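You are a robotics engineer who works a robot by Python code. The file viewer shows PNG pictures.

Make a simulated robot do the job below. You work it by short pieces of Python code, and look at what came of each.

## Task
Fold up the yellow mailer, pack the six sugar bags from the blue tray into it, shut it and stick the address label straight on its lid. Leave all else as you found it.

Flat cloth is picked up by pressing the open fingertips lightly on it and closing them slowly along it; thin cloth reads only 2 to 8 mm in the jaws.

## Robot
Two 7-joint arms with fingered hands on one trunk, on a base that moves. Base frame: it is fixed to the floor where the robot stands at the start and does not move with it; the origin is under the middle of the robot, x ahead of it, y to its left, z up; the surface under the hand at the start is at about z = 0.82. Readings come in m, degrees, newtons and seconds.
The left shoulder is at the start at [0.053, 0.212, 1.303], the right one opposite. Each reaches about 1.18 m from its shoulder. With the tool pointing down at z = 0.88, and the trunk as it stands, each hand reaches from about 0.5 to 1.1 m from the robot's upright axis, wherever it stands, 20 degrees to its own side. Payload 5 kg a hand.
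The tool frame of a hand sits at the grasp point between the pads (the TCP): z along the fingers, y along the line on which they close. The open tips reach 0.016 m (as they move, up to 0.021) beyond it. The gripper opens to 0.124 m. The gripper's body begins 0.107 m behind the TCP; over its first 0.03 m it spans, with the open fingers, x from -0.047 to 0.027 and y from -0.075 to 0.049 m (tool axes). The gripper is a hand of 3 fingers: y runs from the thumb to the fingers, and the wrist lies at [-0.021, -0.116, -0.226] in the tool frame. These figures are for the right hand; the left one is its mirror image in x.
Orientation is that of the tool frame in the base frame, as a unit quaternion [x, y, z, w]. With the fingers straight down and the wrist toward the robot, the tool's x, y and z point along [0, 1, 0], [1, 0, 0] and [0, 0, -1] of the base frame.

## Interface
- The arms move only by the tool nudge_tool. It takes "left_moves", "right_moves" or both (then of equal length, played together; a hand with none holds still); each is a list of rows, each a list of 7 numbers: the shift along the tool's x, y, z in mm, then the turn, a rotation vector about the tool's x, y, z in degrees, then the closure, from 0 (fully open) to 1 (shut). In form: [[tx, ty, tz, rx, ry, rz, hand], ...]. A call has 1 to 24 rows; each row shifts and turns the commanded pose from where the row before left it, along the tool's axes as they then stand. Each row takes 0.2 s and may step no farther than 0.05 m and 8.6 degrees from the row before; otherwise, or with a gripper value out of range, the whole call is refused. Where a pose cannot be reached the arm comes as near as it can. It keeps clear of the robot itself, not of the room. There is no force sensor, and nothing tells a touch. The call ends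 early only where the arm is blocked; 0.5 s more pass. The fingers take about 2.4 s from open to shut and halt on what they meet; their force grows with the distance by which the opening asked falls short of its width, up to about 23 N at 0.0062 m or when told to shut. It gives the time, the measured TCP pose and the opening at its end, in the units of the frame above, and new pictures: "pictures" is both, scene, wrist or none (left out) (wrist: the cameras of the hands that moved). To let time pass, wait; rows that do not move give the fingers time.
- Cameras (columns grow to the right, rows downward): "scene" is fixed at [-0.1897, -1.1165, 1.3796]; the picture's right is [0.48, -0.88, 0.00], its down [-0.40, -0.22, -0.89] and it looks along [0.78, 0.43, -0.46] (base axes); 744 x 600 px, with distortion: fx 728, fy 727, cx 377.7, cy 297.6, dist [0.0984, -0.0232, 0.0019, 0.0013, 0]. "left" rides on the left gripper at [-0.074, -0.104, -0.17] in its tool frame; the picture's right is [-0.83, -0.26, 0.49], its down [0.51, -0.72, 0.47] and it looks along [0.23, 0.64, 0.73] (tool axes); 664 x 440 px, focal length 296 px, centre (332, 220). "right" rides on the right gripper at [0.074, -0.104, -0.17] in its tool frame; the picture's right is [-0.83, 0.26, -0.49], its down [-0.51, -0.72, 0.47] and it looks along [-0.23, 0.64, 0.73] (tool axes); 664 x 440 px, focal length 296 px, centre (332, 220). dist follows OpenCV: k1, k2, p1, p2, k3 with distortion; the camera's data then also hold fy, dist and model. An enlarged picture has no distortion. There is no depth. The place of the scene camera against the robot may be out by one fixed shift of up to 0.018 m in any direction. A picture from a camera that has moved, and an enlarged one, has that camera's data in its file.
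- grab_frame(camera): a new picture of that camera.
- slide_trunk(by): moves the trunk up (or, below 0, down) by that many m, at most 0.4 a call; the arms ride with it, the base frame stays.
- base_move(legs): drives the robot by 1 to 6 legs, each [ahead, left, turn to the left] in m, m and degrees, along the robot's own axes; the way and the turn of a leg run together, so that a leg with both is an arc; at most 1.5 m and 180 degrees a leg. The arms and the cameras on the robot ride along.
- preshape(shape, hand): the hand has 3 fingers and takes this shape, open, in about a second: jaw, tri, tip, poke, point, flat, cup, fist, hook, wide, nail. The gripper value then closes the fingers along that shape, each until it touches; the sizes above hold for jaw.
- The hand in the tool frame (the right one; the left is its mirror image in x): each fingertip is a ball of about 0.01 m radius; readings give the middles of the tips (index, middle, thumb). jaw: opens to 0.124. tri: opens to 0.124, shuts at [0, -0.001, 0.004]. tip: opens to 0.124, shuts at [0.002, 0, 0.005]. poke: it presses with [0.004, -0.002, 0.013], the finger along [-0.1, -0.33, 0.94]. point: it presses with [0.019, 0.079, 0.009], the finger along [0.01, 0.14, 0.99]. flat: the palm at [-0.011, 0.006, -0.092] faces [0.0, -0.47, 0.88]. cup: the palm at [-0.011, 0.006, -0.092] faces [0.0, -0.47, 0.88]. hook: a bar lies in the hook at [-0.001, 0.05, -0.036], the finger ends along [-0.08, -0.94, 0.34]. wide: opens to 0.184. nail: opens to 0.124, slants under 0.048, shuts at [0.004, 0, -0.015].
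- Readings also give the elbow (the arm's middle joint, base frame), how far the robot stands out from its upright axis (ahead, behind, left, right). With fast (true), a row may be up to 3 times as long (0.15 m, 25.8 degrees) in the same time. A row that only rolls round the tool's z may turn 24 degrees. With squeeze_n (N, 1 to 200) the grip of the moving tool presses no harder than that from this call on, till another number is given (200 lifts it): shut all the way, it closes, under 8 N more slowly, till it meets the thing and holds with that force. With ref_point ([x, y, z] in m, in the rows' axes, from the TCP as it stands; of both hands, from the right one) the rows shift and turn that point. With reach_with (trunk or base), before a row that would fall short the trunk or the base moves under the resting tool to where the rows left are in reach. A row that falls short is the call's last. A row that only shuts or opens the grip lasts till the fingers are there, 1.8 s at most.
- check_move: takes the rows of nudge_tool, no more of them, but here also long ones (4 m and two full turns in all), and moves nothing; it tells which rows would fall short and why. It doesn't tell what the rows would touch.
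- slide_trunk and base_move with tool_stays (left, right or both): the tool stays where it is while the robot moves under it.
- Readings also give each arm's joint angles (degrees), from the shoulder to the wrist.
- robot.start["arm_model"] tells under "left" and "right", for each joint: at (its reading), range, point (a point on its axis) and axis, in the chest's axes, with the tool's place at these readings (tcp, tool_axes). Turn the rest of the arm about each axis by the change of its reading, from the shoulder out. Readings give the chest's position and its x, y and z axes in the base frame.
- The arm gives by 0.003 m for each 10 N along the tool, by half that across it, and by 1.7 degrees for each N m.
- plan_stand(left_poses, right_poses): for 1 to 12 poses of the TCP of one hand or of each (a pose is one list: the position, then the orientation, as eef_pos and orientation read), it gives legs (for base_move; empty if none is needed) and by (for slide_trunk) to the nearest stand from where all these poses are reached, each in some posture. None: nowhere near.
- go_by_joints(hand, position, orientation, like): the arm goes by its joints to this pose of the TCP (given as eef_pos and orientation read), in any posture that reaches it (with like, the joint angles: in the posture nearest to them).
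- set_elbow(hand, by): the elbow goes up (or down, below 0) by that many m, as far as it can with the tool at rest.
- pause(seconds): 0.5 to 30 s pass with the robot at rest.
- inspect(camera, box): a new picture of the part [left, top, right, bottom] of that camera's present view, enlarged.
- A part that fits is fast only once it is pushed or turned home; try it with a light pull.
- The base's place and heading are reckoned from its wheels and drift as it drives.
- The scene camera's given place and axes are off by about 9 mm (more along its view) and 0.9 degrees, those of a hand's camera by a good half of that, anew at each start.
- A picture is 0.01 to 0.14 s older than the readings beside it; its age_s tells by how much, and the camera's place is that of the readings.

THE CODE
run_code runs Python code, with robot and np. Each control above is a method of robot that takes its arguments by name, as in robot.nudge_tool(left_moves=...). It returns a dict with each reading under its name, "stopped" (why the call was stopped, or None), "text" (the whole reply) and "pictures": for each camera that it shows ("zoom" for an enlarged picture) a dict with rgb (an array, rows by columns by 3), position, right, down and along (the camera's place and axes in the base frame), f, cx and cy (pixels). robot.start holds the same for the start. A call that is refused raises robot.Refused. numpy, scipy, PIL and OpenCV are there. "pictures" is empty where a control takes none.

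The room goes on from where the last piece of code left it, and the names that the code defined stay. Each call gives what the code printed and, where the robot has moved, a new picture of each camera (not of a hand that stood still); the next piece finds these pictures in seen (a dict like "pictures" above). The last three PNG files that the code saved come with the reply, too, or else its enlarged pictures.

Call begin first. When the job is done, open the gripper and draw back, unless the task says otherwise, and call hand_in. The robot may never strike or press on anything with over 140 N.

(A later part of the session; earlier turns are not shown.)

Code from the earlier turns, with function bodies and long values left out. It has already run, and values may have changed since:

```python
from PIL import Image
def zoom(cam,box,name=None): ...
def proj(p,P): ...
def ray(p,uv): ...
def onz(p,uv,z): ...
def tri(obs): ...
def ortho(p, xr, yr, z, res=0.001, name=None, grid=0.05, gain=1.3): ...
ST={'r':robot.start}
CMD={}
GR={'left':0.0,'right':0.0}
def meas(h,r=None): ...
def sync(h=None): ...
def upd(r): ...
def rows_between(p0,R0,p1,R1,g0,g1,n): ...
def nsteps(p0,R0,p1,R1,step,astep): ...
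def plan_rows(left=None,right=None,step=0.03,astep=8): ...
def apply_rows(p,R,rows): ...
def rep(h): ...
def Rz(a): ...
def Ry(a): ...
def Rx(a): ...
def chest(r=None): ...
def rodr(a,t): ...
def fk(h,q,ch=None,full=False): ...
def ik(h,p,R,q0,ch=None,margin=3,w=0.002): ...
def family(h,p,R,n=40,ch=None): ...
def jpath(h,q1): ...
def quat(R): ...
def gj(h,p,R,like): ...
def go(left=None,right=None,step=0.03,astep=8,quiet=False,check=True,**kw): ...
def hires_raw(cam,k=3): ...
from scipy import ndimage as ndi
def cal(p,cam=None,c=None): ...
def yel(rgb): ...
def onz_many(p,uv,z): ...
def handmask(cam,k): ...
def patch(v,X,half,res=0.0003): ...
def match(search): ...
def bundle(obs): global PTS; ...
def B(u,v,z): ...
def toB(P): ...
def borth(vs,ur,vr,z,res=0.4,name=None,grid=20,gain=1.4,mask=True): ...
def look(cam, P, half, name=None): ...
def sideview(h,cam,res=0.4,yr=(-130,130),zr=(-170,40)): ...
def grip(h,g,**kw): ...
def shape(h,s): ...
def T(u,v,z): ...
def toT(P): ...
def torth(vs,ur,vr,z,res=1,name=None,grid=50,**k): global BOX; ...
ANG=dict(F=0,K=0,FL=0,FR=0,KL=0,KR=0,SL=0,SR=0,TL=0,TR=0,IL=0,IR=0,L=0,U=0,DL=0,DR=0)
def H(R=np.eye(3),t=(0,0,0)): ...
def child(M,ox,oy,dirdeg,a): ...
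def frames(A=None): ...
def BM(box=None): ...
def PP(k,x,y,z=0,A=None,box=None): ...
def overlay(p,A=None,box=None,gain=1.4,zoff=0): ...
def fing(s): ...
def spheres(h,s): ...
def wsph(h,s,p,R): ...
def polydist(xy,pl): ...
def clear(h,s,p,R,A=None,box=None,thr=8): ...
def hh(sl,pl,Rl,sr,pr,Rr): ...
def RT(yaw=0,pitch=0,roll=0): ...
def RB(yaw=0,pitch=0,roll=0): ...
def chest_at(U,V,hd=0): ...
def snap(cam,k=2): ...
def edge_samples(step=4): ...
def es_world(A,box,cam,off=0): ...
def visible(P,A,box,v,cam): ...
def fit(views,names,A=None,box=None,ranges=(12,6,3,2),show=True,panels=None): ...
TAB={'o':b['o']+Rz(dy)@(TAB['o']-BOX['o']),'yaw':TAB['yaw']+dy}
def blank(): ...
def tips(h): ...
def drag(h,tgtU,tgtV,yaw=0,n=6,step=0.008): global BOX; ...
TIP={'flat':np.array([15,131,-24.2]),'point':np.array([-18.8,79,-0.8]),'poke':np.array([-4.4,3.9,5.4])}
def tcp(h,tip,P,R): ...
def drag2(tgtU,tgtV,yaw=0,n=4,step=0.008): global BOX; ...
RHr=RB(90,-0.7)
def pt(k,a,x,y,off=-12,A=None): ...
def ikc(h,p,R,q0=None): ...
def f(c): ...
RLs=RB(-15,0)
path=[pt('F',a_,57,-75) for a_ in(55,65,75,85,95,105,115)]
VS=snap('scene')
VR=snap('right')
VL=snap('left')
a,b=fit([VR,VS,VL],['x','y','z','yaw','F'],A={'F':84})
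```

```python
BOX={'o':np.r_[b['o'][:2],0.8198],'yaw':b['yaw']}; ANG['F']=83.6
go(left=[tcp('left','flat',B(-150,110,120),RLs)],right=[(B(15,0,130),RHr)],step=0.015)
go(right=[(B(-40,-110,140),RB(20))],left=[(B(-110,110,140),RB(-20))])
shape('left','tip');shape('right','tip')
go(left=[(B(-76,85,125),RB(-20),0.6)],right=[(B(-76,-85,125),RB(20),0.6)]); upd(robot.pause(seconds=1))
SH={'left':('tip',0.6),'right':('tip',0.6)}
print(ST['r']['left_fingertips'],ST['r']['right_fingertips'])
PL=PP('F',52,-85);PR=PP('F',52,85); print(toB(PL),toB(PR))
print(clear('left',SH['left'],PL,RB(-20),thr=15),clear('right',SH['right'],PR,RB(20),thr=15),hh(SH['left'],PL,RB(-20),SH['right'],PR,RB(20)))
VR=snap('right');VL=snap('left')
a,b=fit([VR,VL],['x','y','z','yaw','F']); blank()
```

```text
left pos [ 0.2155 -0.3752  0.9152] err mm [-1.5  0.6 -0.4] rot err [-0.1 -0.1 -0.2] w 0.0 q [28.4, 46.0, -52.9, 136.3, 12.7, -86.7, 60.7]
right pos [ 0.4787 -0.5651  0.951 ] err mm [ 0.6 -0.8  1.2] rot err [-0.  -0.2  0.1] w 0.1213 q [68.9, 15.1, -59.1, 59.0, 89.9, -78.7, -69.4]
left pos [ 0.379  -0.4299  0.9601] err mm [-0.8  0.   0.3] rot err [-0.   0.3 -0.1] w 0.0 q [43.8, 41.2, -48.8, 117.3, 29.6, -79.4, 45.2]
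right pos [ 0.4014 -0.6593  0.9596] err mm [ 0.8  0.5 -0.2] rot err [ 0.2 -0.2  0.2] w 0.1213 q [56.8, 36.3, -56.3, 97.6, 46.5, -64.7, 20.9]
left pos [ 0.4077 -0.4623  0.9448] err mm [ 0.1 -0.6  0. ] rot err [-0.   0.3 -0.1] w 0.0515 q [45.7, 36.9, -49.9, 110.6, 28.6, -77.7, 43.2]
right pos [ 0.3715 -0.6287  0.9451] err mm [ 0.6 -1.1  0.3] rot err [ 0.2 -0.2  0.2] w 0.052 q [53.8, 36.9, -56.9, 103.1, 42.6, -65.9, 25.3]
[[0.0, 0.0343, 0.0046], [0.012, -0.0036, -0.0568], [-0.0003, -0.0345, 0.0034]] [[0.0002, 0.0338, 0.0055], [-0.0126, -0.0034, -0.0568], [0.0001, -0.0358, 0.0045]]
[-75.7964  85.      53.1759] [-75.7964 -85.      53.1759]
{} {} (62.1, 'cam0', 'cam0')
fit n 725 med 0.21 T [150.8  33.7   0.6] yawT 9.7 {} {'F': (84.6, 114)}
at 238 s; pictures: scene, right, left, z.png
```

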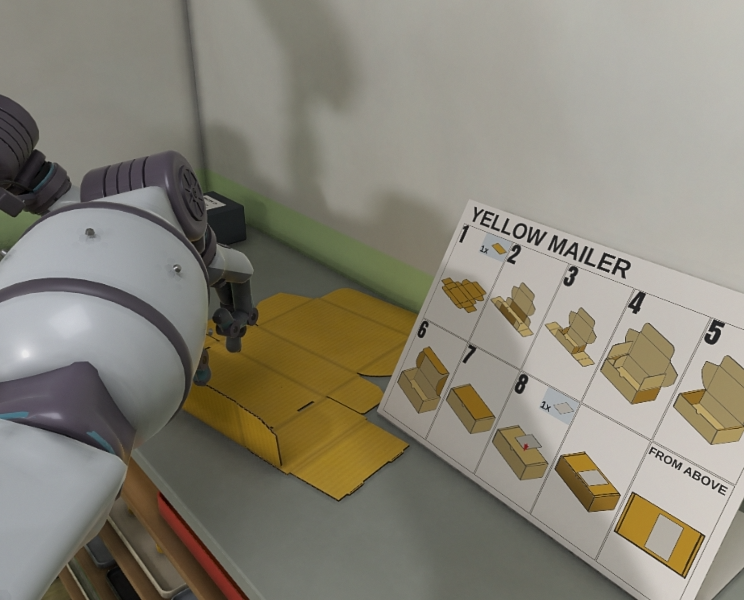

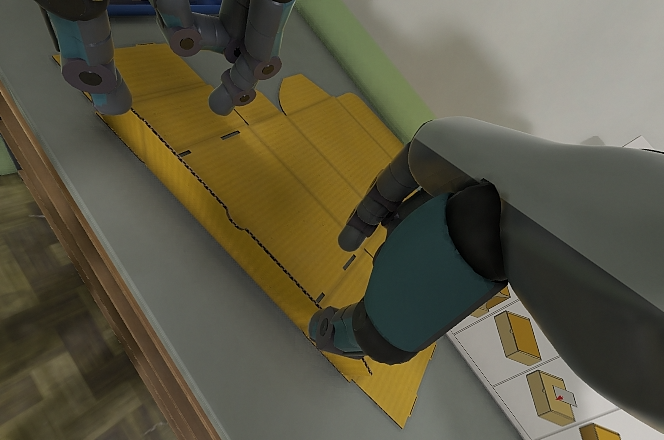

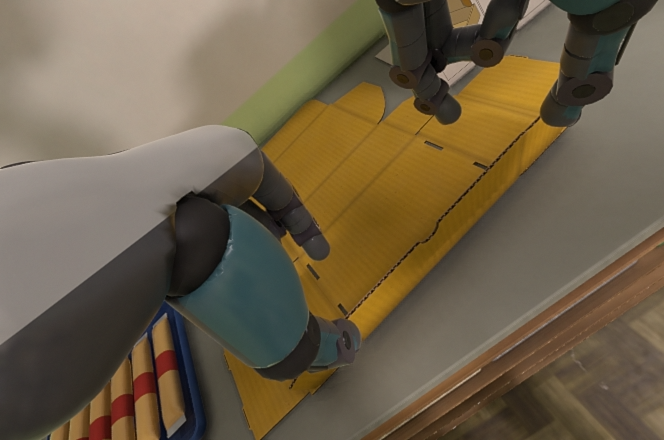

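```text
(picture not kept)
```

```python
BOX={'o':np.r_[b['o'][:2],0.8198],'yaw':b['yaw']}; ANG['F']=84.3
PL=PP('F',55,-85);PR=PP('F',55,85)
go(left=[(PL,RB(-20))],right=[(PR,RB(20))],step=0.015)
r=upd(robot.nudge_tool(left_moves=[[0,0,0,0,0,0,1]],right_moves=[[0,0,0,0,0,0,1]],squeeze_n=10)); GR.update(left=1,right=1); upd(robot.pause(seconds=0.7))
rep('left');rep('right');print(ST['r']['left_fingertips'],ST['r']['right_fingertips'])
SH={'left':('tip',1),'right':('tip',1)}
drag2(100,42,4,step=0.006)
VR=snap('right');VL=snap('left')
a,b=fit([VR,VL],['x','y','yaw','F']); Image.fromarray(overlay(VR,a,b)).save('a.png')
```

```text
left pos [ 0.4069 -0.4626  0.877 ] err mm [-0.2 -1.4  1. ] rot err [-0.   0.3 -0. ] w 0.0497 q [42.0, 36.3, -52.2, 106.1, 24.6, -70.9, 43.6]
right pos [ 0.3709 -0.6273  0.8764] err mm [ 0.8 -0.2  0.4] rot err [0.2 0.  0.3] w 0.0489 q [50.0, 35.8, -58.9, 98.6, 39.2, -59.7, 24.5]
left pos [ 0.4072 -0.4621  0.8769] err mm [ 0.1 -0.9  0.9] rot err [0.  0.2 0.1] w 0.0018 q [42.0, 36.3, -52.1, 106.1, 24.5, -71.0, 43.8]
right pos [ 0.3706 -0.6271  0.8764] err mm [0.5 0.  0.4] rot err [-0.1 -0.1  0.1] w 0.0035 q [49.9, 35.9, -58.9, 98.7, 38.9, -59.7, 24.7]
[[-0.0029, 0.0105, 0.0051], [0.0119, -0.0034, -0.071], [-0.0011, -0.0105, 0.0038]] [[0.0032, 0.0121, 0.0051], [-0.0129, -0.0025, -0.0716], [0.0004, -0.0092, 0.003]]
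left pos [ 0.3727 -0.4297  0.8772] err mm [-0.7 -0.4  1.5] rot err [ 0.  -0.4  0.1] w 0.0017 q [39.1, 41.6, -52.1, 112.1, 26.8, -68.3, 40.4]
right pos [ 0.319  -0.5911  0.8761] err mm [-1.1 -0.4  0.4] rot err [-0.2 -0.1  0.1] w 0.0035 q [44.8, 36.6, -58.2, 108.4, 29.2, -66.4, 36.5]
fit n 600 med 0.27 T [97.5 44.5  0. ] yawT 4.43 {} {'F': (85.7, 94)}
at 247 s; pictures: scene, right, left, a.png
```

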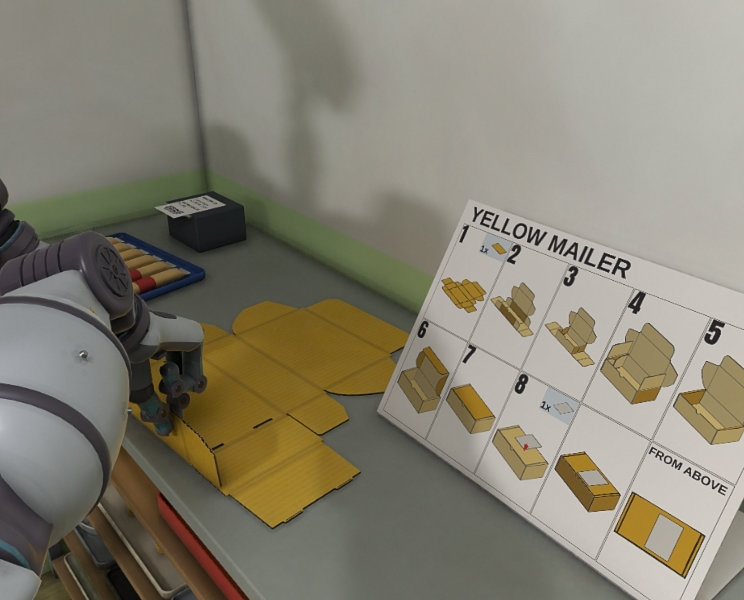

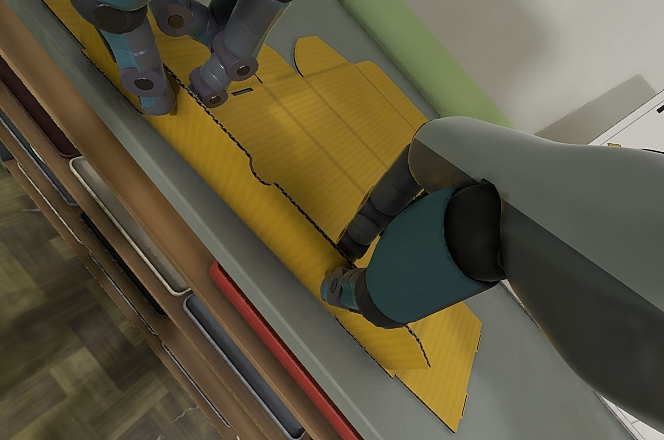

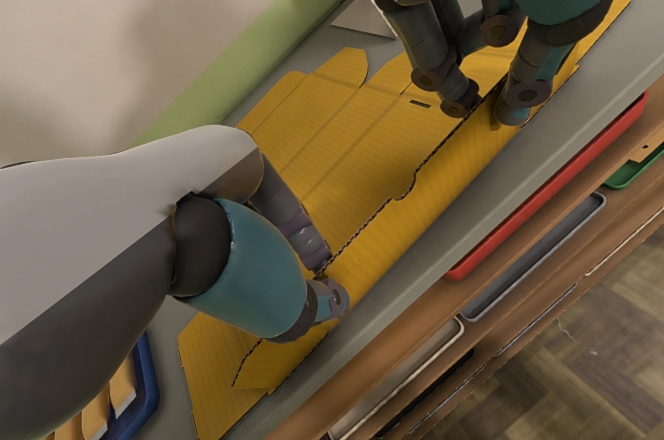

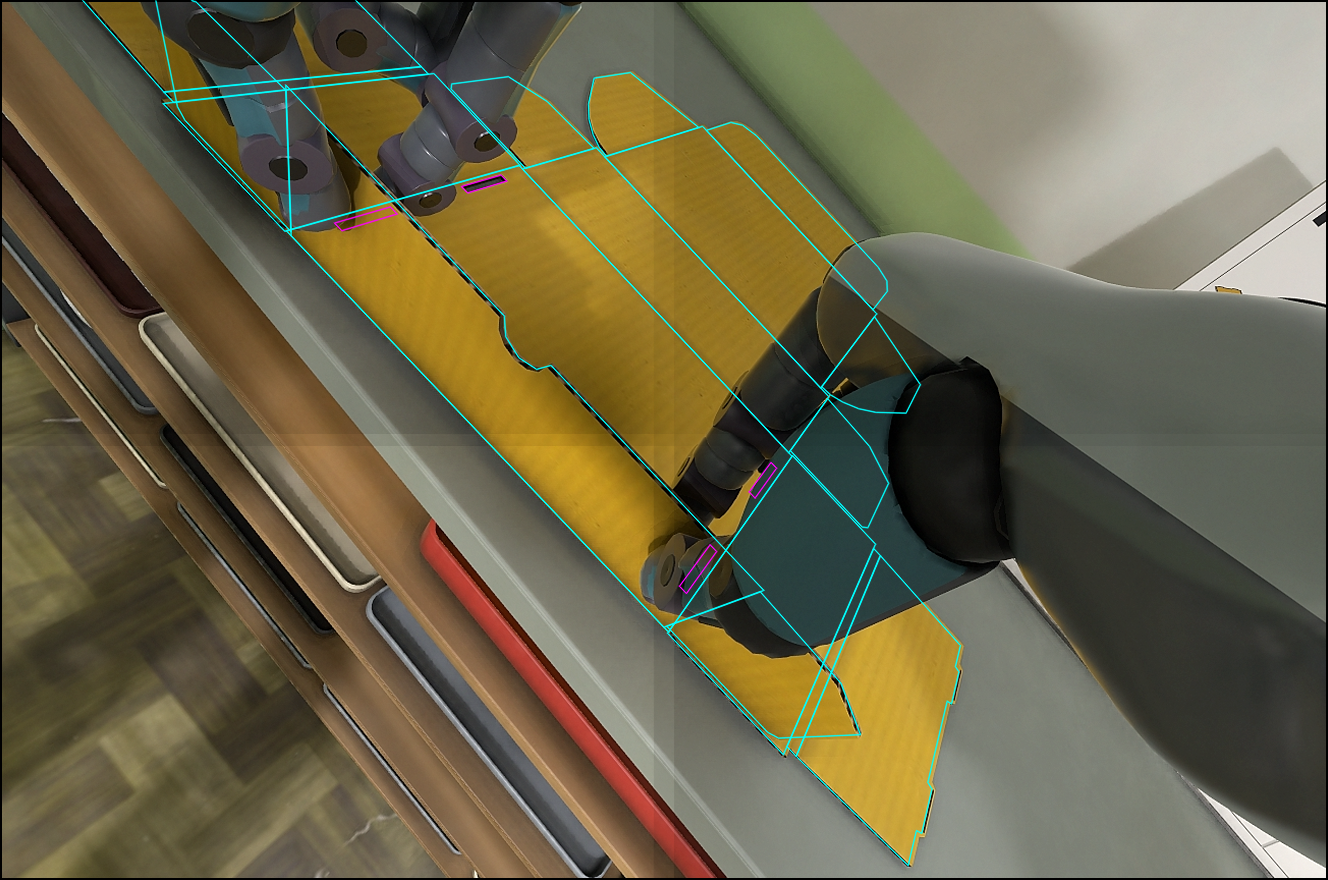

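```python
BOX={'o':np.r_[b['o'][:2],0.8198],'yaw':b['yaw']}
drag2(35,45,0,step=0.006)
VR=snap('right');VL=snap('left')
a,b=fit([VR,VL],['x','y','yaw','F']); BOX=b; blank()
HL=(B(-62,10,15),RB(0,-0.7))
for yaw,pitch,roll in[(60,0,0),(75,0,0),(75,-10,0)]:
    R=RB(yaw,pitch,roll); print('--',yaw,pitch,ikc('left',*HL))
    for K,Lh in[(8,0),(20,5),(40,15),(60,18),(90,18),(112,18)]:
        A={'K':K,'L':Lh,'U':0}
        P=PP('U',12,-85,-14,A); Tt=tcp('right','flat',P,R)
        print(K,np.round(toB(P)),clear('right','flat',*Tt,A=A,thr=8),hh('jaw0',*HL,'flat',*Tt),{k:v for k,v in clear('left','jaw0',*HL,A=A,thr=25).items() if k not in('B','table')},ikc('right',*Tt))
```

```text
left pos [ 0.3232 -0.4012  0.8766] err mm [-0.6  0.8  1.2] rot err [ 0.  -0.1  0.1] w 0.0037 q [35.9, 46.7, -52.8, 119.3, 27.3, -66.3, 40.2]
right pos [ 0.2585 -0.5587  0.8788] err mm [0.4 0.1 3.4] rot err [-0.1 -0.4 -0.2] w 0.0035 q [39.6, 38.2, -58.4, 118.2, 21.3, -72.9, 45.9]
fit n 541 med 0.52 T [35.9 44.2  0. ] yawT 0.17 {} {'F': (85.6, 89)}
-- 60 0 ('ok', [33, 32, -54, 114, 7, -81, 59], [-389, 440, 186])
8 [288. -85.  18.] {'L': (-9.5, 'index2'), 'U': (-11.1, 'middle1'), 'DR': (1.2, 'middle1')} (187.1, 'index2', 'thumb3') {'F': (24.9, 'thumb1')} ('ok', [56, 18, -37, 50, 68, -63, -54], [-225, -340, 272])
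20 [276. -85.  75.] {'L': (-6.6, 'index2'), 'U': (-10.9, 'middle1'), 'DR': (6.7, 'middle1')} (185.9, 'middle0', 'thumb3') {'F': (24.9, 'thumb1')} ('ok', [56, 23, -39, 60, 68, -66, -47], [-232, -373, 280])
40 [220. -85. 160.] {'L': (4.7, 'index2'), 'U': (-10.6, 'middle1')} (170.9, 'palm0', 'thumb3') {'F': (24.9, 'thumb1')} ('ok', [55, 31, -41, 79, 70, -71, -34], [-259, -437, 291])
60 [150. -85. 204.] {'L': (6.9, 'middle2'), 'U': (-9.9, 'middle1')} (151.1, 'palm0', 'thumb3') {'F': (24.9, 'thumb1')} ('ok', [52, 38, -42, 95, 71, -72, -24], [-294, -490, 301])
90 [ 38. -85. 217.] {'L': (6.9, 'middle2'), 'U': (-1.2, 'middle1')} (96.4, 'cam0', 'thumb3') {'F': (24.9, 'thumb1')} ('ok', [47, 49, -44, 114, 71, -69, -13], [-355, -557, 321])
112 [-41. -85. 189.] {'L': (6.9, 'middle2'), 'U': (-8.4, 'index1')} (29.1, 'cam0', 'thumb3') {'F': (24.9, 'thumb1'), 'K': (16.6, 'middle0'), 'L': (7.2, 'palm0'), 'U': (23.2, 'palm0')} ('ok', [43, 57, -49, 124, 68, -61, -6], [-402, -598, 343])
-- 75 0 ('ok', [33, 32, -54, 114, 7, -81, 59], [-389, 440, 186])
8 [288. -85.  18.] {'L': (-9.7, 'index2'), 'U': (-10.7, 'middle1'), 'DR': (-3.3, 'index1'), 'board': (13.2, 'palm0')} (208.4, 'index2', 'thumb3') {'F': (24.9, 'thumb1')} ('ok', [69, 8, -26, 15, 65, -70, -88], [-153, -258, 362])
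20 [276. -85.  75.] {'L': (-6.5, 'index2'), 'U': (-10.6, 'middle1'), 'DR': (2.7, 'index2')} (209.4, 'middle0', 'thumb3') {'F': (24.9, 'thumb1')} ('ok', [63, 15, -32, 39, 70, -75, -73], [-184, -315, 321])
40 [220. -85. 160.] {'L': (4.8, 'index2'), 'U': (-8.8, 'middle1')} (192.2, 'palm0', 'thumb3') {'F': (24.9, 'thumb1')} ('ok', [59, 25, -36, 65, 74, -80, -57], [-225, -393, 302])
60 [150. -85. 204.] {'L': (6.9, 'middle2'), 'U': (-5.2, 'middle1')} (171.5, 'palm0', 'thumb3') {'F': (24.9, 'thumb1')} ('ok', [54, 33, -36, 83, 77, -82, -46], [-265, -451, 296])
90 [ 38. -85. 217.] {'L': (6.9, 'middle2'), 'U': (2.5, 'middle2')} (113.4, 'cam0', 'thumb3') {'F': (24.9, 'thumb1')} ('ok', [47, 43, -37, 104, 80, -78, -35], [-334, -522, 296])
112 [-41. -85. 189.] {'L': (6.9, 'middle2'), 'U': (-8.2, 'index1')} (52.1, 'cam0', 'thumb3') {'F': (24.9, 'thumb1'), 'K': (16.6, 'middle0'), 'L': (7.2, 'palm0'), 'U': (23.2, 'palm0')} ('ok', [41, 51, -40, 115, 79, -71, -31], [-388, -568, 307])
-- 75 -10 ('ok', [33, 32, -54, 114, 7, -81, 59], [-389, 440, 186])
8 [288. -85.  18.] {'L': (-10.0, 'index2'), 'U': (-8.1, 'middle1'), 'DR': (-8.3, 'index1'), 'board': (4.5, 'middle0')} (208.3, 'index2', 'thumb3') {'F': (24.9, 'thumb1')} ('XX 1.0', [69, 9, -36, 10, 88, -67, -98], [-155, -263, 358])
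20 [276. -85.  75.] {'L': (-8.4, 'index2'), 'U': (-8.4, 'middle1'), 'DR': (-0.6, 'index2')} (209.6, 'middle0', 'thumb3') {'F': (24.9, 'thumb1')} ('ok', [62, 13, -24, 33, 74, -74, -83], [-189, -306, 309])
40 [220. -85. 160.] {'L': (3.7, 'index2'), 'U': (-6.7, 'middle1')} (190.1, 'palm0', 'thumb3') {'F': (24.9, 'thumb1')} ('ok', [54, 23, -29, 63, 78, -77, -64], [-243, -385, 273])
60 [150. -85. 204.] {'L': (6.9, 'middle2'), 'U': (-3.7, 'middle1')} (166.7, 'palm0', 'thumb3') {'F': (24.9, 'thumb1')} ('ok', [48, 31, -29, 82, 81, -77, -53], [-290, -443, 261])
90 [ 38. -85. 217.] {'L': (6.9, 'middle2'), 'U': (1.7, 'middle1')} (109.4, 'cam0', 'thumb3') {'F': (24.9, 'thumb1')} ('ok', [39, 41, -30, 102, 83, -73, -43], [-368, -514, 259])
112 [-41. -85. 189.] {'L': (6.9, 'middle2'), 'U': (-4.5, 'index1')} (50.5, 'cam0', 'thumb3') {'F': (24.9, 'thumb1'), 'K': (16.6, 'middle0'), 'L': (7.2, 'palm0'), 'U': (23.2, 'palm0')} ('ok', [31, 49, -32, 113, 84, -65, -40], [-428, -560, 271])
at 250 s; pictures: scene, right, left, z.png
```

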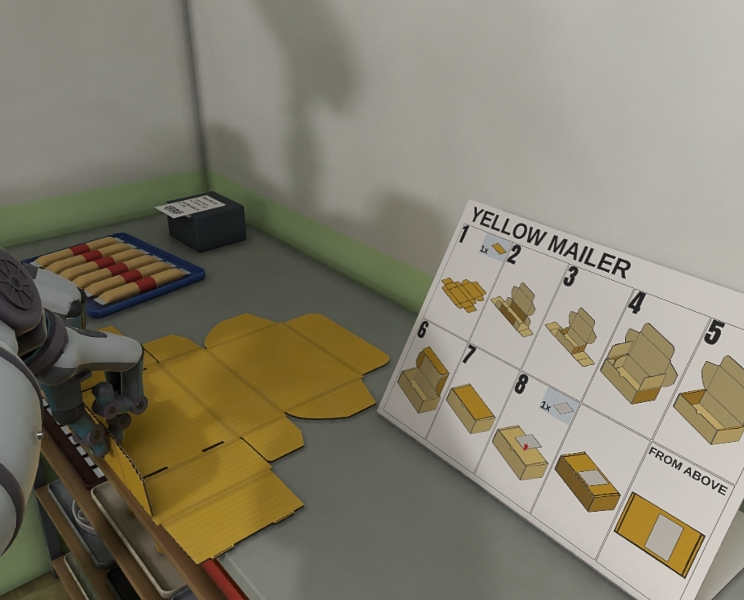

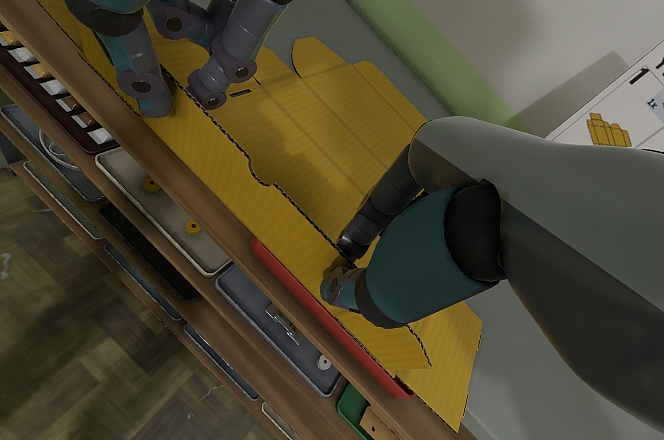

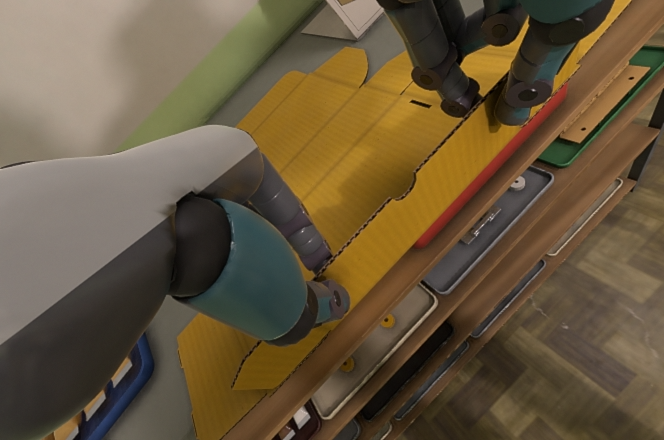

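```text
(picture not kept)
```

```python
grip('right',0.6); upd(robot.pause(seconds=0.5))
go(right=[(CMD['right'][0]+[0,0,0.08],None)],step=0.015)
RK=RB(8,0)
TIP['hook']=np.array([15.1,51.4,-9.4])
go(right=[tcp('right','hook',B(300,-40,150),RK)])
shape('right','hook'); SH['right']='hook'; print(ST['r']['right_fingertips'])
HL=(B(-62,25,15),RB(-8,-0.7))
for K,Lh,r_ in[(7,0,48),(20,5,48),(40,15,48),(60,18,48),(90,18,48),(112,18,48)]:
    A={'K':K,'L':Lh,'U':0}
    P=PP('U',r_,-30,-13,A); Tt=tcp('right','hook',P,RK)
    print(K,np.round(toB(P)),clear('right','hook',*Tt,A=A,thr=15),hh('jaw0',*HL,'hook',*Tt),ikc('right',*Tt))
Tt=tcp('right','hook',B(365,-30,14),RK); print(clear('right','hook',*Tt,thr=20),ikc('right',*Tt))
go(right=[tcp('right','hook',B(375,-30,120),RK)])
# lever about the table edge
p0,R0=CMD['left']; e0=T(0,0,0); l0=toT(p0)
def lever(a):
    l=Ry(-a)@l0; return (T(*l),Rz(TAB['yaw'])@Ry(-a*0.5)@Rz(-TAB['yaw'])@R0)
go(left=[lever(x) for x in(3,6,9,12)],step=0.002); upd(robot.pause(seconds=1))
VR=snap('right');VL=snap('left');VS=snap('scene')
bx={'o':T(35,44.2,7),'yaw':BOX['yaw'],'pitch':-11}
a,b=fit([VR,VL,VS],['x','y','z','yaw','pitch','F','K','L'],A={'K':-3},box=bx); Image.fromarray(overlay(VS,a,b)[400:1150,100:950]).save('a.png')
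print(toB(PP('U',65,-30,0,a,b)))
```

```text
right pos [ 0.2592 -0.5596  0.9564] err mm [ 1.1 -0.8  1. ] rot err [-0.2 -0.3 -0. ] w 0.0489 q [44.4, 38.6, -55.7, 123.5, 27.3, -80.6, 45.9]
right pos [ 0.5765 -0.6296  0.9621] err mm [-0.2  0.5  2. ] rot err [-0.1  0.2  0.3] w 0.0489 q [64.6, 13.0, -54.2, 67.2, 29.6, -68.2, 34.5]
[[0.0109, 0.0416, -0.0198], [-0.0152, 0.0467, -0.0119], [0.0618, 0.0616, -0.0535]]
7 [324. -30.  20.] {'U': (-11.0, 'index2'), 'table': (9.6, 'middle2')} (151.4, 'middle0', 'cam0') ('ok', [62, 6, -56, 48, 27, -52, 32], [-186, -231, 298])
20 [309. -30.  92.] {'U': (-11.5, 'index2')} (182.2, 'middle0', 'cam0') ('ok', [63, 10, -55, 60, 28, -62, 34], [-185, -266, 306])
40 [240. -30. 190.] {'U': (-9.8, 'index2')} (203.4, 'wrist0', 'cam0') ('ok', [62, 17, -54, 82, 29, -77, 40], [-194, -321, 309])
60 [156. -30. 240.] {'U': (-11.0, 'index2')} (161.1, 'wrist0', 'cam0') ('ok', [61, 21, -53, 99, 29, -88, 46], [-210, -356, 303])
90 [ 26. -30. 251.] {'U': (-6.6, 'index2')} (105.7, 'wrist0', 'cam0') ('ok', [55, 25, -54, 119, 27, -99, 54], [-246, -388, 273])
112 [-65. -30. 216.] {'U': (-1.2, 'index2')} (23.1, 'wrist0', 'thumb1') ('ok', [48, 27, -56, 130, 21, -103, 59], [-290, -401, 236])
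{'U': (13.5, 'index2'), 'table': (4.0, 'middle2')} ('ok', [68, -1, -54, 29, 31, -44, 24], [-164, -170, 339])
right pos [ 0.6506 -0.648   0.9312] err mm [0.6 1.1 1.1] rot err [-0.2  0.   0.3] w 0.04 q [70.7, 3.3, -54.2, 41.5, 32.3, -55.9, 26.0]
left pos [ 0.3134 -0.3998  0.8688] err mm [-0.4 -1.9  2.4] rot err [-0.3 -0.1  0. ] w 0.0017 q [31.2, 47.7, -52.6, 121.8, 17.8, -62.1, 43.1]
fit n 318 med 0.54 T [38.  35.9  6.7] yawT -0.83 {'pitch': np.float64(-5.8)} {'F': (71.4, 38), 'K': (-2.2, 4), 'L': (3.3, 6)}
[340.7765 -44.2842  44.0918]
at 263 s; pictures: scene, right, left, a.png
```

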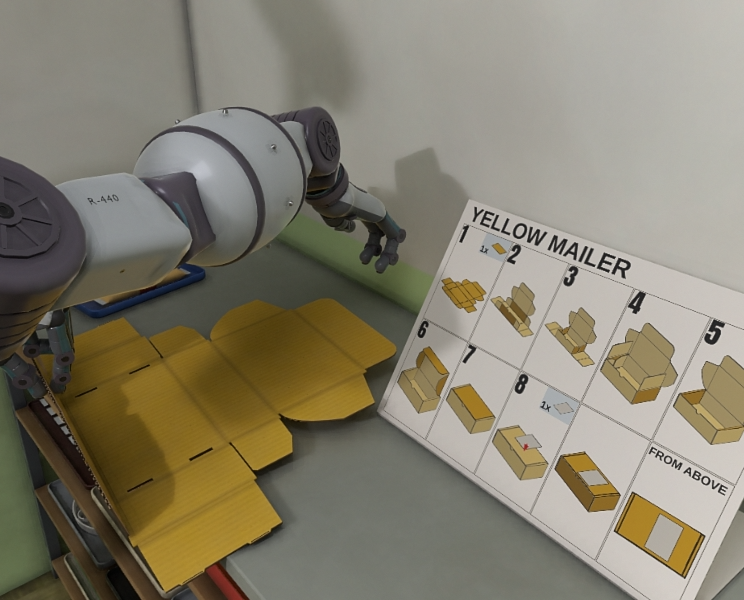

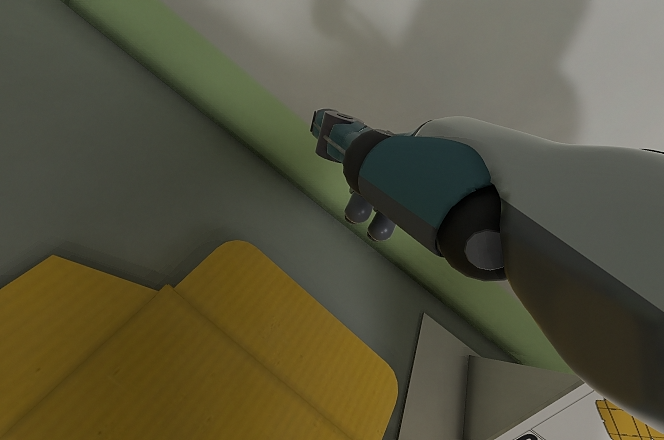

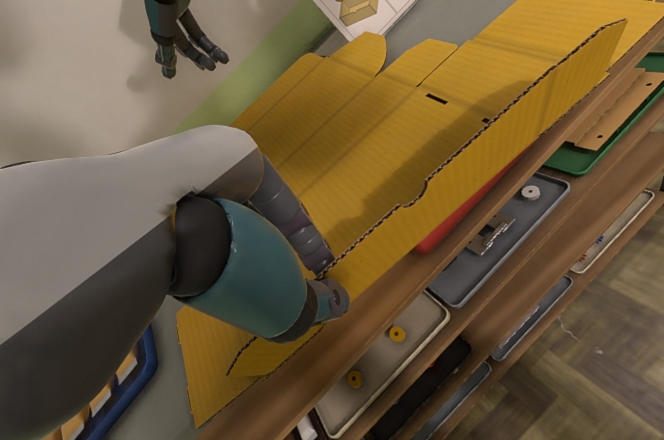

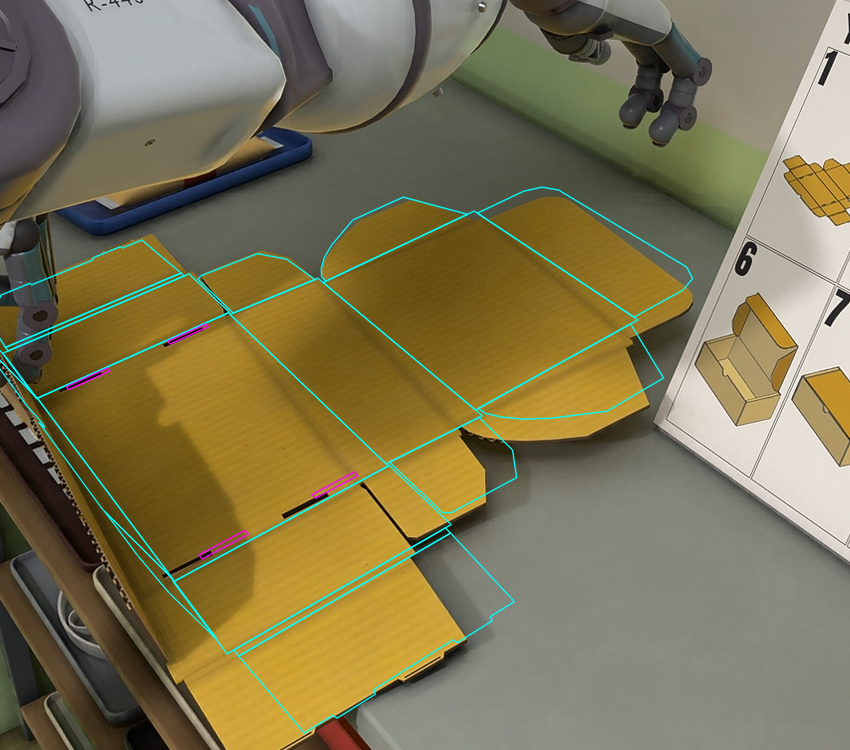

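```python
def score(views,a,b):
    s=0
    for v in views:
        q=cal(v);P=es_world(a,b,q['position']); ok=visible(P,a,b,v,q['position'])
        ui=proj(q,es_world(a,b,q['position'],-1.2))-0.5; uo=proj(q,es_world(a,b,q['position'],1.2))-0.5
        Hh,Ww=v['G'].shape; ok&=(ui[:,0]>8)&(ui[:,1]>8)&(ui[:,0]<Ww-8)&(ui[:,1]<Hh-8)
        g=lambda u: ndi.map_coordinates(v['G'],[u[ok,1],u[ok,0]],order=1,mode='nearest')
        s+=((g(ui)-g(uo))>0.35).sum()
    return s
res=[]
for yw,U_ in[(-4,28),(-7,24),(-10,20)]:
    bx={'o':T(U_,42,4),'yaw':TAB['yaw']+yw,'pitch':-8}
    a,b=fit([VR,VL,VS],['x','y','z','yaw','pitch','roll','F','K'],A={'K':-3},box=bx,ranges=(16,10,6,3,2)); res.append((score([VR,VL,VS],a,b),a,b)); print(res[-1][0])
s,a,b=max(res,key=lambda x:x[0])
Image.fromarray(overlay(VS,a,b)[400:1200,50:950]).save('a.png')
print(toT(PP('U',65,-30,0,a,b)),toT(PP('U',65,30,0,a,b)))
```

```text
fit n 952 med 0.18 T [25.  35.2  4.9] yawT -5.37 {'pitch': np.float64(-8.5), 'roll': np.float64(1.1)} {'F': (83.5, 50), 'K': (-2.2, 8)}
804
fit n 955 med 0.19 T [25.  35.2  4.9] yawT -5.37 {'pitch': np.float64(-8.6), 'roll': np.float64(1.1)} {'F': (83.5, 51), 'K': (-2.2, 8)}
803
fit n 954 med 0.19 T [25.  35.2  4.9] yawT -5.37 {'pitch': np.float64(-8.5), 'roll': np.float64(1.1)} {'F': (83.5, 49), 'K': (-2.2, 8)}
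804
[359.5953 -26.1968  46.3361] [365.0406  33.5452  47.4493]
at 263 s; pictures: a.png
```

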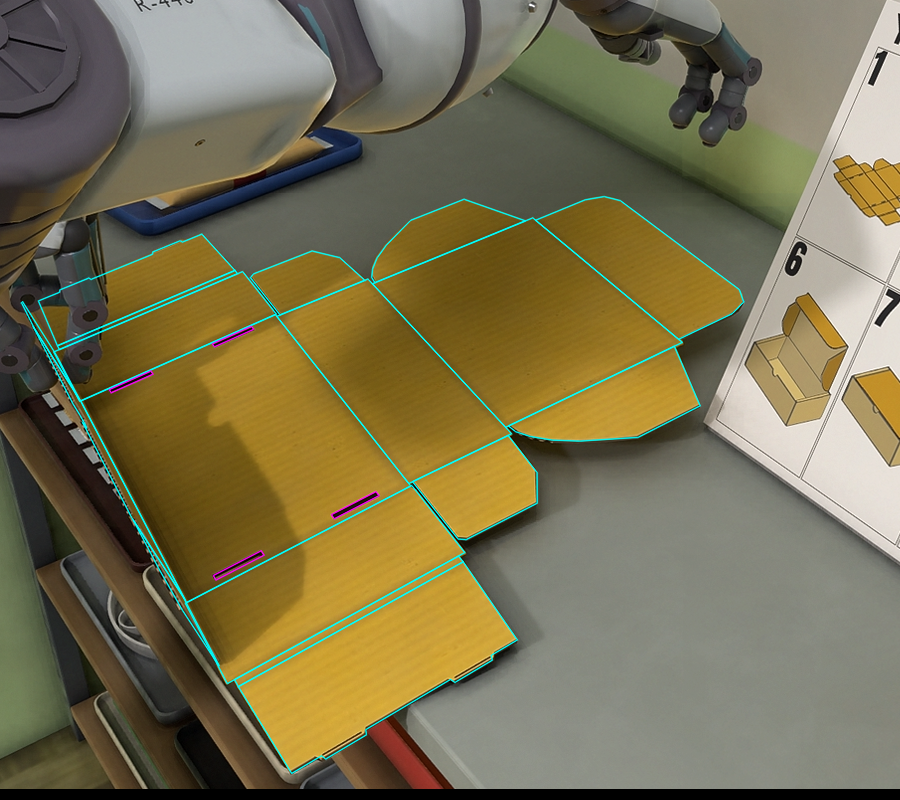

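```python
RK=RT(0,0)
W=[tcp('right','hook',T(392,5,100),RK),tcp('right','hook',T(392,5,16),RK),tcp('right','hook',T(345,5,16),RK)]
for w in W: print(clear('right','hook',*w,A=a,box=b,thr=15),ikc('right',*w))
go(right=W[:2],step=0.012); print(toT(tips('right')))
go(right=W[2:],step=0.008); print(toT(tips('right')))
l=toT(CMD['left'][0])
go(left=[(T(l[0]+8,l[1],56),R0)],step=0.002); upd(robot.pause(seconds=1))
VR=snap('right');VL=snap('left');VS=snap('scene')
bx={'o':T(25,35,0.5),'yaw':b['yaw'],'pitch':0}
a,b=fit([VR,VL,VS],['x','y','z','yaw','pitch','F','K'],A={'K':8},box=bx); Image.fromarray(overlay(VS,a,b)[400:1200,50:950]).save('a.png')
```

```text
{} ('ok', [68, 4, -55, 46, 25, -59, 39], [-162, -217, 341])
{'U': (12.5, 'thumb2'), 'table': (6.0, 'middle2')} ('ok', [66, 0, -56, 34, 24, -49, 38], [-169, -180, 329])
{'U': (-9.9, 'index1'), 'table': (6.0, 'middle2')} ('ok', [60, 7, -56, 52, 20, -57, 43], [-195, -235, 286])
right pos [ 0.6331 -0.6451  0.827 ] err mm [0.3 0.  0.9] rot err [-0.1  0.1 -0.3] w 0.04 q [66.0, -0.1, -54.9, 33.9, 23.2, -49.4, 37.4]
[[382.5713  30.9805  27.2357]
 [386.4244   5.3455  18.8738]
 [400.3798  81.7389  59.2317]]
right pos [ 0.5896 -0.6288  0.8269] err mm [ 0.3 -1.5  0.8] rot err [ 0.3  0.  -0.4] w 0.04 q [60.7, 7.0, -57.2, 52.0, 20.9, -57.4, 44.5]
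[[338.0836  30.1784  27.1486]
 [339.9793   3.7972  18.6415]
 [354.1056  79.9419  59.4078]]
left pos [ 0.321  -0.4017  0.8759] err mm [-0.2 -0.7  0.4] rot err [-0.1 -0.2  0.1] w 0.0019 q [35.3, 46.7, -52.6, 119.5, 27.0, -66.3, 40.1]
fit n 791 med 0.36 T [10.1 38.9 -1.3] yawT -6.17 {'pitch': np.float64(0.3)} {'F': (101.1, 73), 'K': (9.7, 5)}
at 271 s; pictures: scene, right, left, a.png
```

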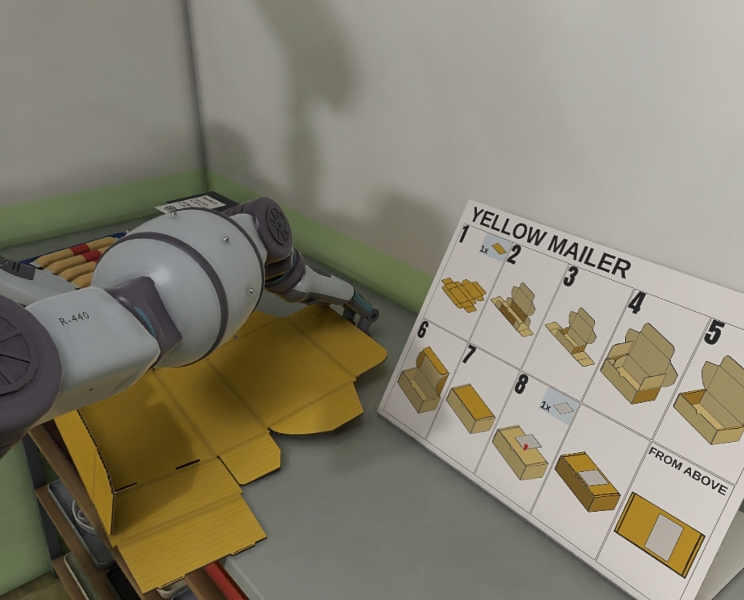

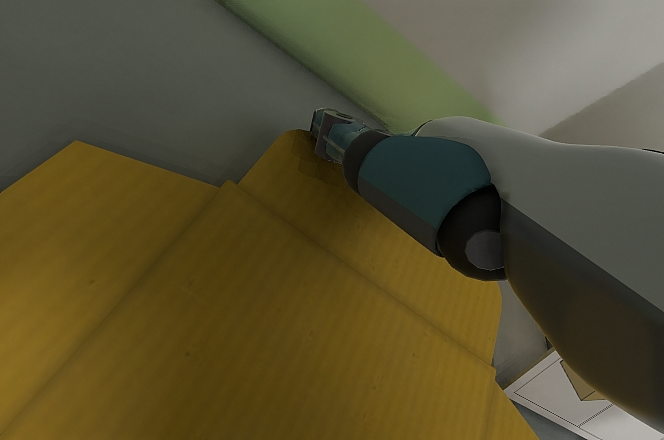

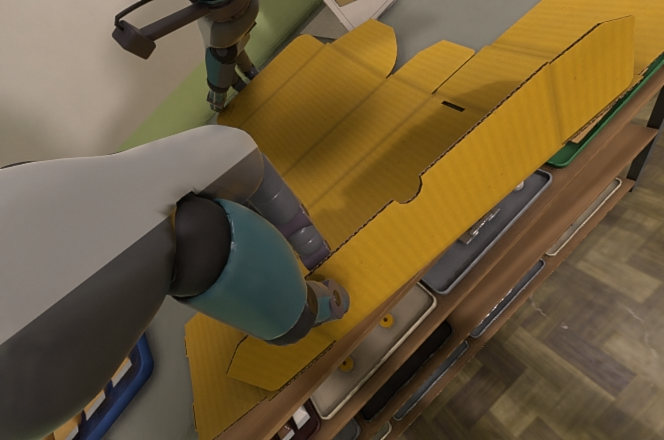

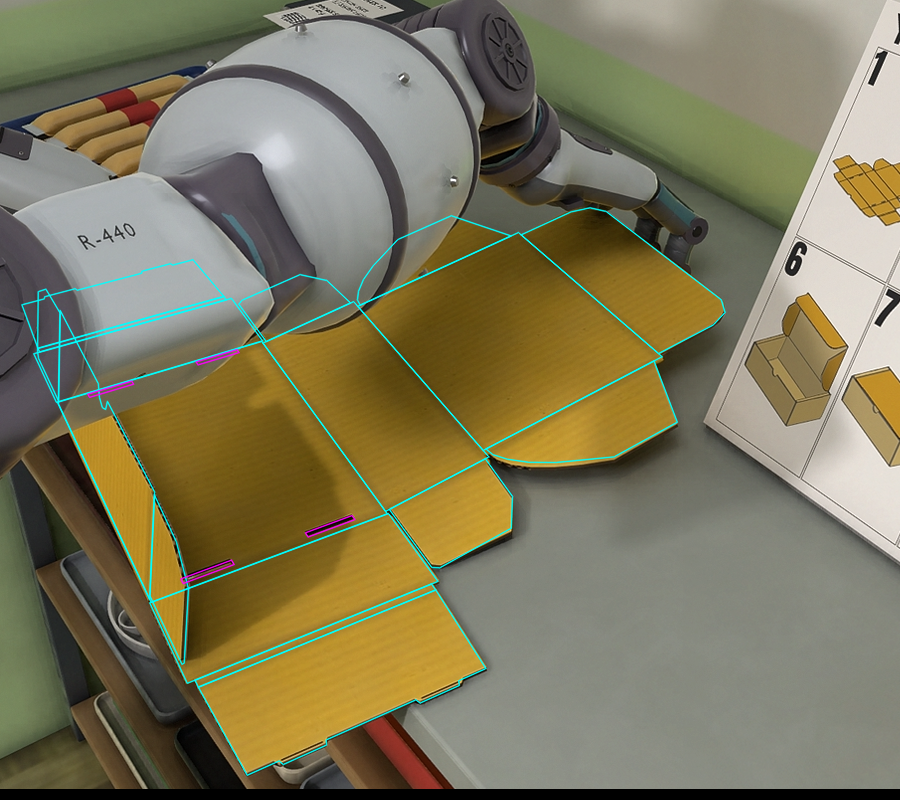

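```python
pr=toT(CMD['right'][0]); pl=toT(CMD['left'][0])
go(right=[(T(*(pr+[8,34,0])),None)],step=0.004)
go(right=[(T(*(pr+[38,36,0])),None)],left=[(T(*(pl+[16,2,0])),None)],step=0.004); upd(robot.pause(seconds=1))
VR=snap('right');VL=snap('left');VS=snap('scene')
res=[]
for yw,U_ in[(-1,45),(-4,38)]:
    bx={'o':T(U_,44,0),'yaw':TAB['yaw']+yw,'pitch':0}
    a,b=fit([VR,VL,VS],['x','y','z','yaw','pitch','F','K'],A={'K':9,'F':88},box=bx); res.append((score([VR,VL,VS],a,b),a,b))
s,a,b=max(res,key=lambda x:x[0])
Image.fromarray(overlay(VS,a,b)[400:1200,50:950]).save('a.png'); print(toT(tips('right')),toT(PP('U',65,-30,0,a,b)))
```

```text
right pos [ 0.6107 -0.5981  0.8276] err mm [1.1 0.8 1.5] rot err [ 0.1  0.1 -0.3] w 0.0399 q [62.4, 2.4, -57.3, 46.0, 20.0, -56.0, 44.5]
left pos [ 0.3367 -0.4059  0.8751] err mm [-0.  -0.7 -0.4] rot err [-0.1 -0.3  0.1] w 0.0036 q [36.4, 45.9, -52.4, 117.5, 28.0, -65.7, 38.9]
right pos [ 0.6388 -0.6086  0.8268] err mm [ 0.7 -0.2  0.7] rot err [-0.1  0.1 -0.1] w 0.04 q [66.9, -2.2, -58.8, 33.2, 23.9, -49.8, 41.3]
fit n 1000 med 0.34 T [38.8 41.2  0.7] yawT -4.92 {'pitch': np.float64(-0.5)} {'F': (89.4, 113), 'K': (6.9, 6)}
fit n 1001 med 0.34 T [38.8 41.2  0.7] yawT -4.92 {'pitch': np.float64(-0.5)} {'F': (89.4, 112), 'K': (6.9, 6)}
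[[374.3664  68.5078  27.433 ]
 [378.0866  41.4836  18.7737]
 [391.6304 117.9164  59.4318]] [374.2159 -17.742   37.793 ]
at 276 s; pictures: scene, right, left, a.png
```

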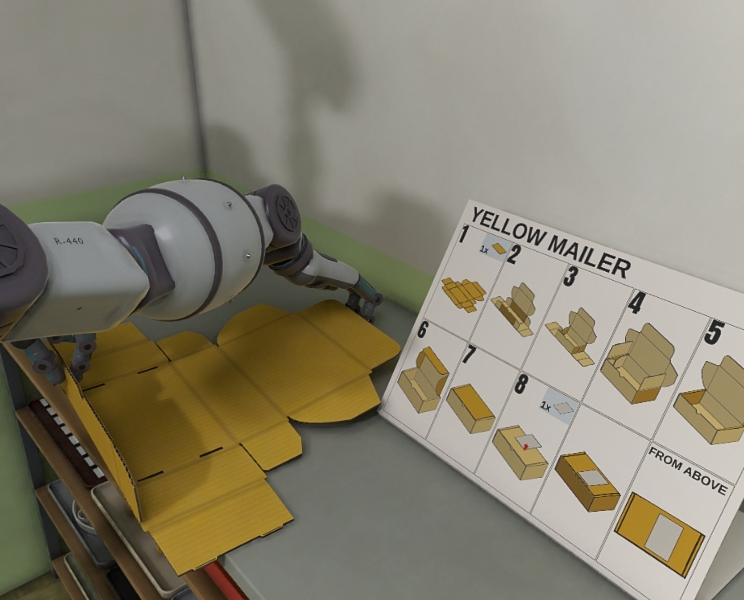

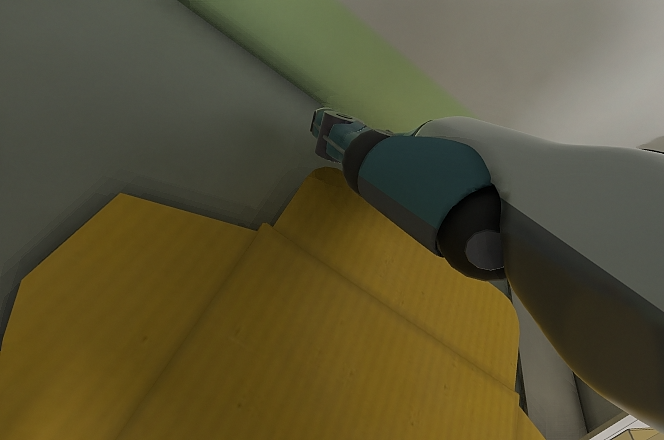

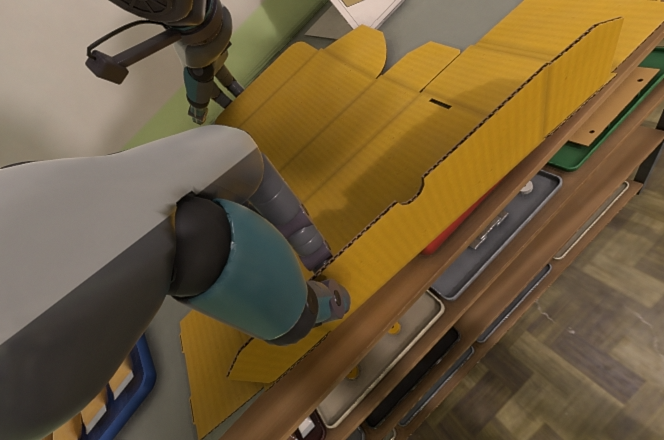

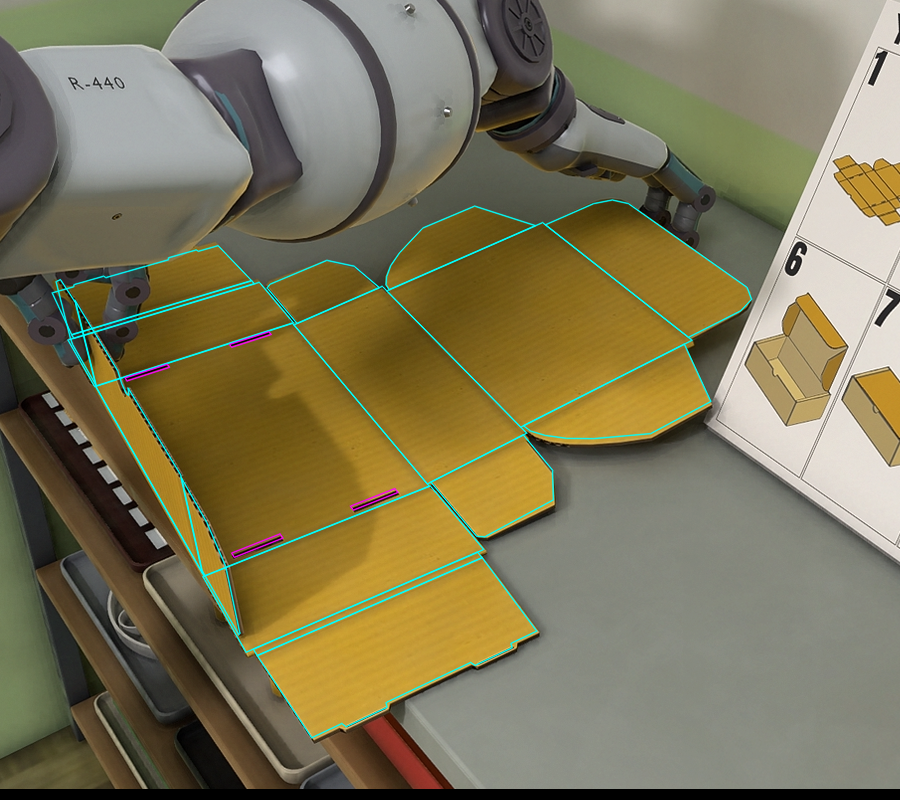

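```python
BOX={'o':np.r_[b['o'][:2],0.8198],'yaw':b['yaw']}; ANG['F']=85
pr=toT(CMD['right'][0]); go(right=[(T(*(pr+[-5,-6,0])),None)],step=0.003)
grip('left',0.5); upd(robot.pause(seconds=0.5))
go(left=[(CMD['left'][0]+[0,0,0.05],None)],step=0.015)
shape('left','jaw'); SH['left']='jaw0'
RHL=RB(-8,-0.7)
HL=(B(-58,25,14.5),RHL)
print(clear('left','jaw0',*HL,thr=25),hh('jaw0',B(-58,25,100),RHL,'hook',*CMD['right']))
go(left=[(B(-58,25,100),RHL),(B(-58,25,26),RHL)],step=0.02)
go(left=[HL],step=0.003); print(toB(tips('left')),toT(tips('left')))
VL=snap('left');VS=snap('scene');VR=snap('right')
a,b=fit([VR,VL,VS],['x','y','z','yaw','pitch','F','K'],A={'K':8}); Image.fromarray(overlay(VS,a,b)[400:1200,50:950]).save('a.png'); print(toT(tips('right')),toT(PP('U',65,50,0,a,b)))
```

```text
right pos [ 0.6338 -0.6124  0.8267] err mm [ 2.6 -0.3  0.6] rot err [-0.1  0.1 -0.1] w 0.0399 q [66.0, -0.5, -58.9, 36.4, 23.4, -51.1, 42.0]
left pos [ 0.3377 -0.4062  0.9256] err mm [ 1.  -1.   0.1] rot err [-0.1 -0.3  0.1] w 0.0607 q [39.0, 46.8, -50.5, 121.1, 31.7, -70.4, 38.8]
{'B': (-2.6, 'middle2'), 'F': (21.5, 'thumb1'), 'table': (0.7, 'middle2')} (111.8, 'middle0', 'wrist0')
left pos [ 0.3194 -0.4639  0.8467] err mm [-2.  -1.5  0.9] rot err [-0.1 -0.1 -0.3] w 0.1167 q [36.2, 37.4, -55.5, 114.1, 17.4, -71.2, 48.0]
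left pos [ 0.3218 -0.4651  0.8368] err mm [ 0.4 -2.7  2.5] rot err [-0.5 -0.4 -0.3] w 0.1169 q [35.4, 37.2, -55.6, 113.4, 16.2, -69.9, 48.2]
[[  12.6322    4.3757   14.8717]
 [  16.1544   27.0012   13.8088]
 [-127.2638   33.2426   13.0357]] [[ 51.7819  44.5045  15.1717]
 [ 57.2308  66.7448  14.1088]
 [-85.1244  85.2582  13.3357]]
fit n 852 med 0.35 T [34.7 39.9 -1.4] yawT -5.97 {'pitch': np.float64(0.1)} {'F': (83.7, 40), 'K': (8.3, 7)}
[[370.4357  63.331   26.833 ]
 [374.1558  36.3068  18.1737]
 [387.6997 112.7396  58.8318]] [376.8141  54.3731  38.7823]
at 291 s; pictures: scene, right, left, a.png
```

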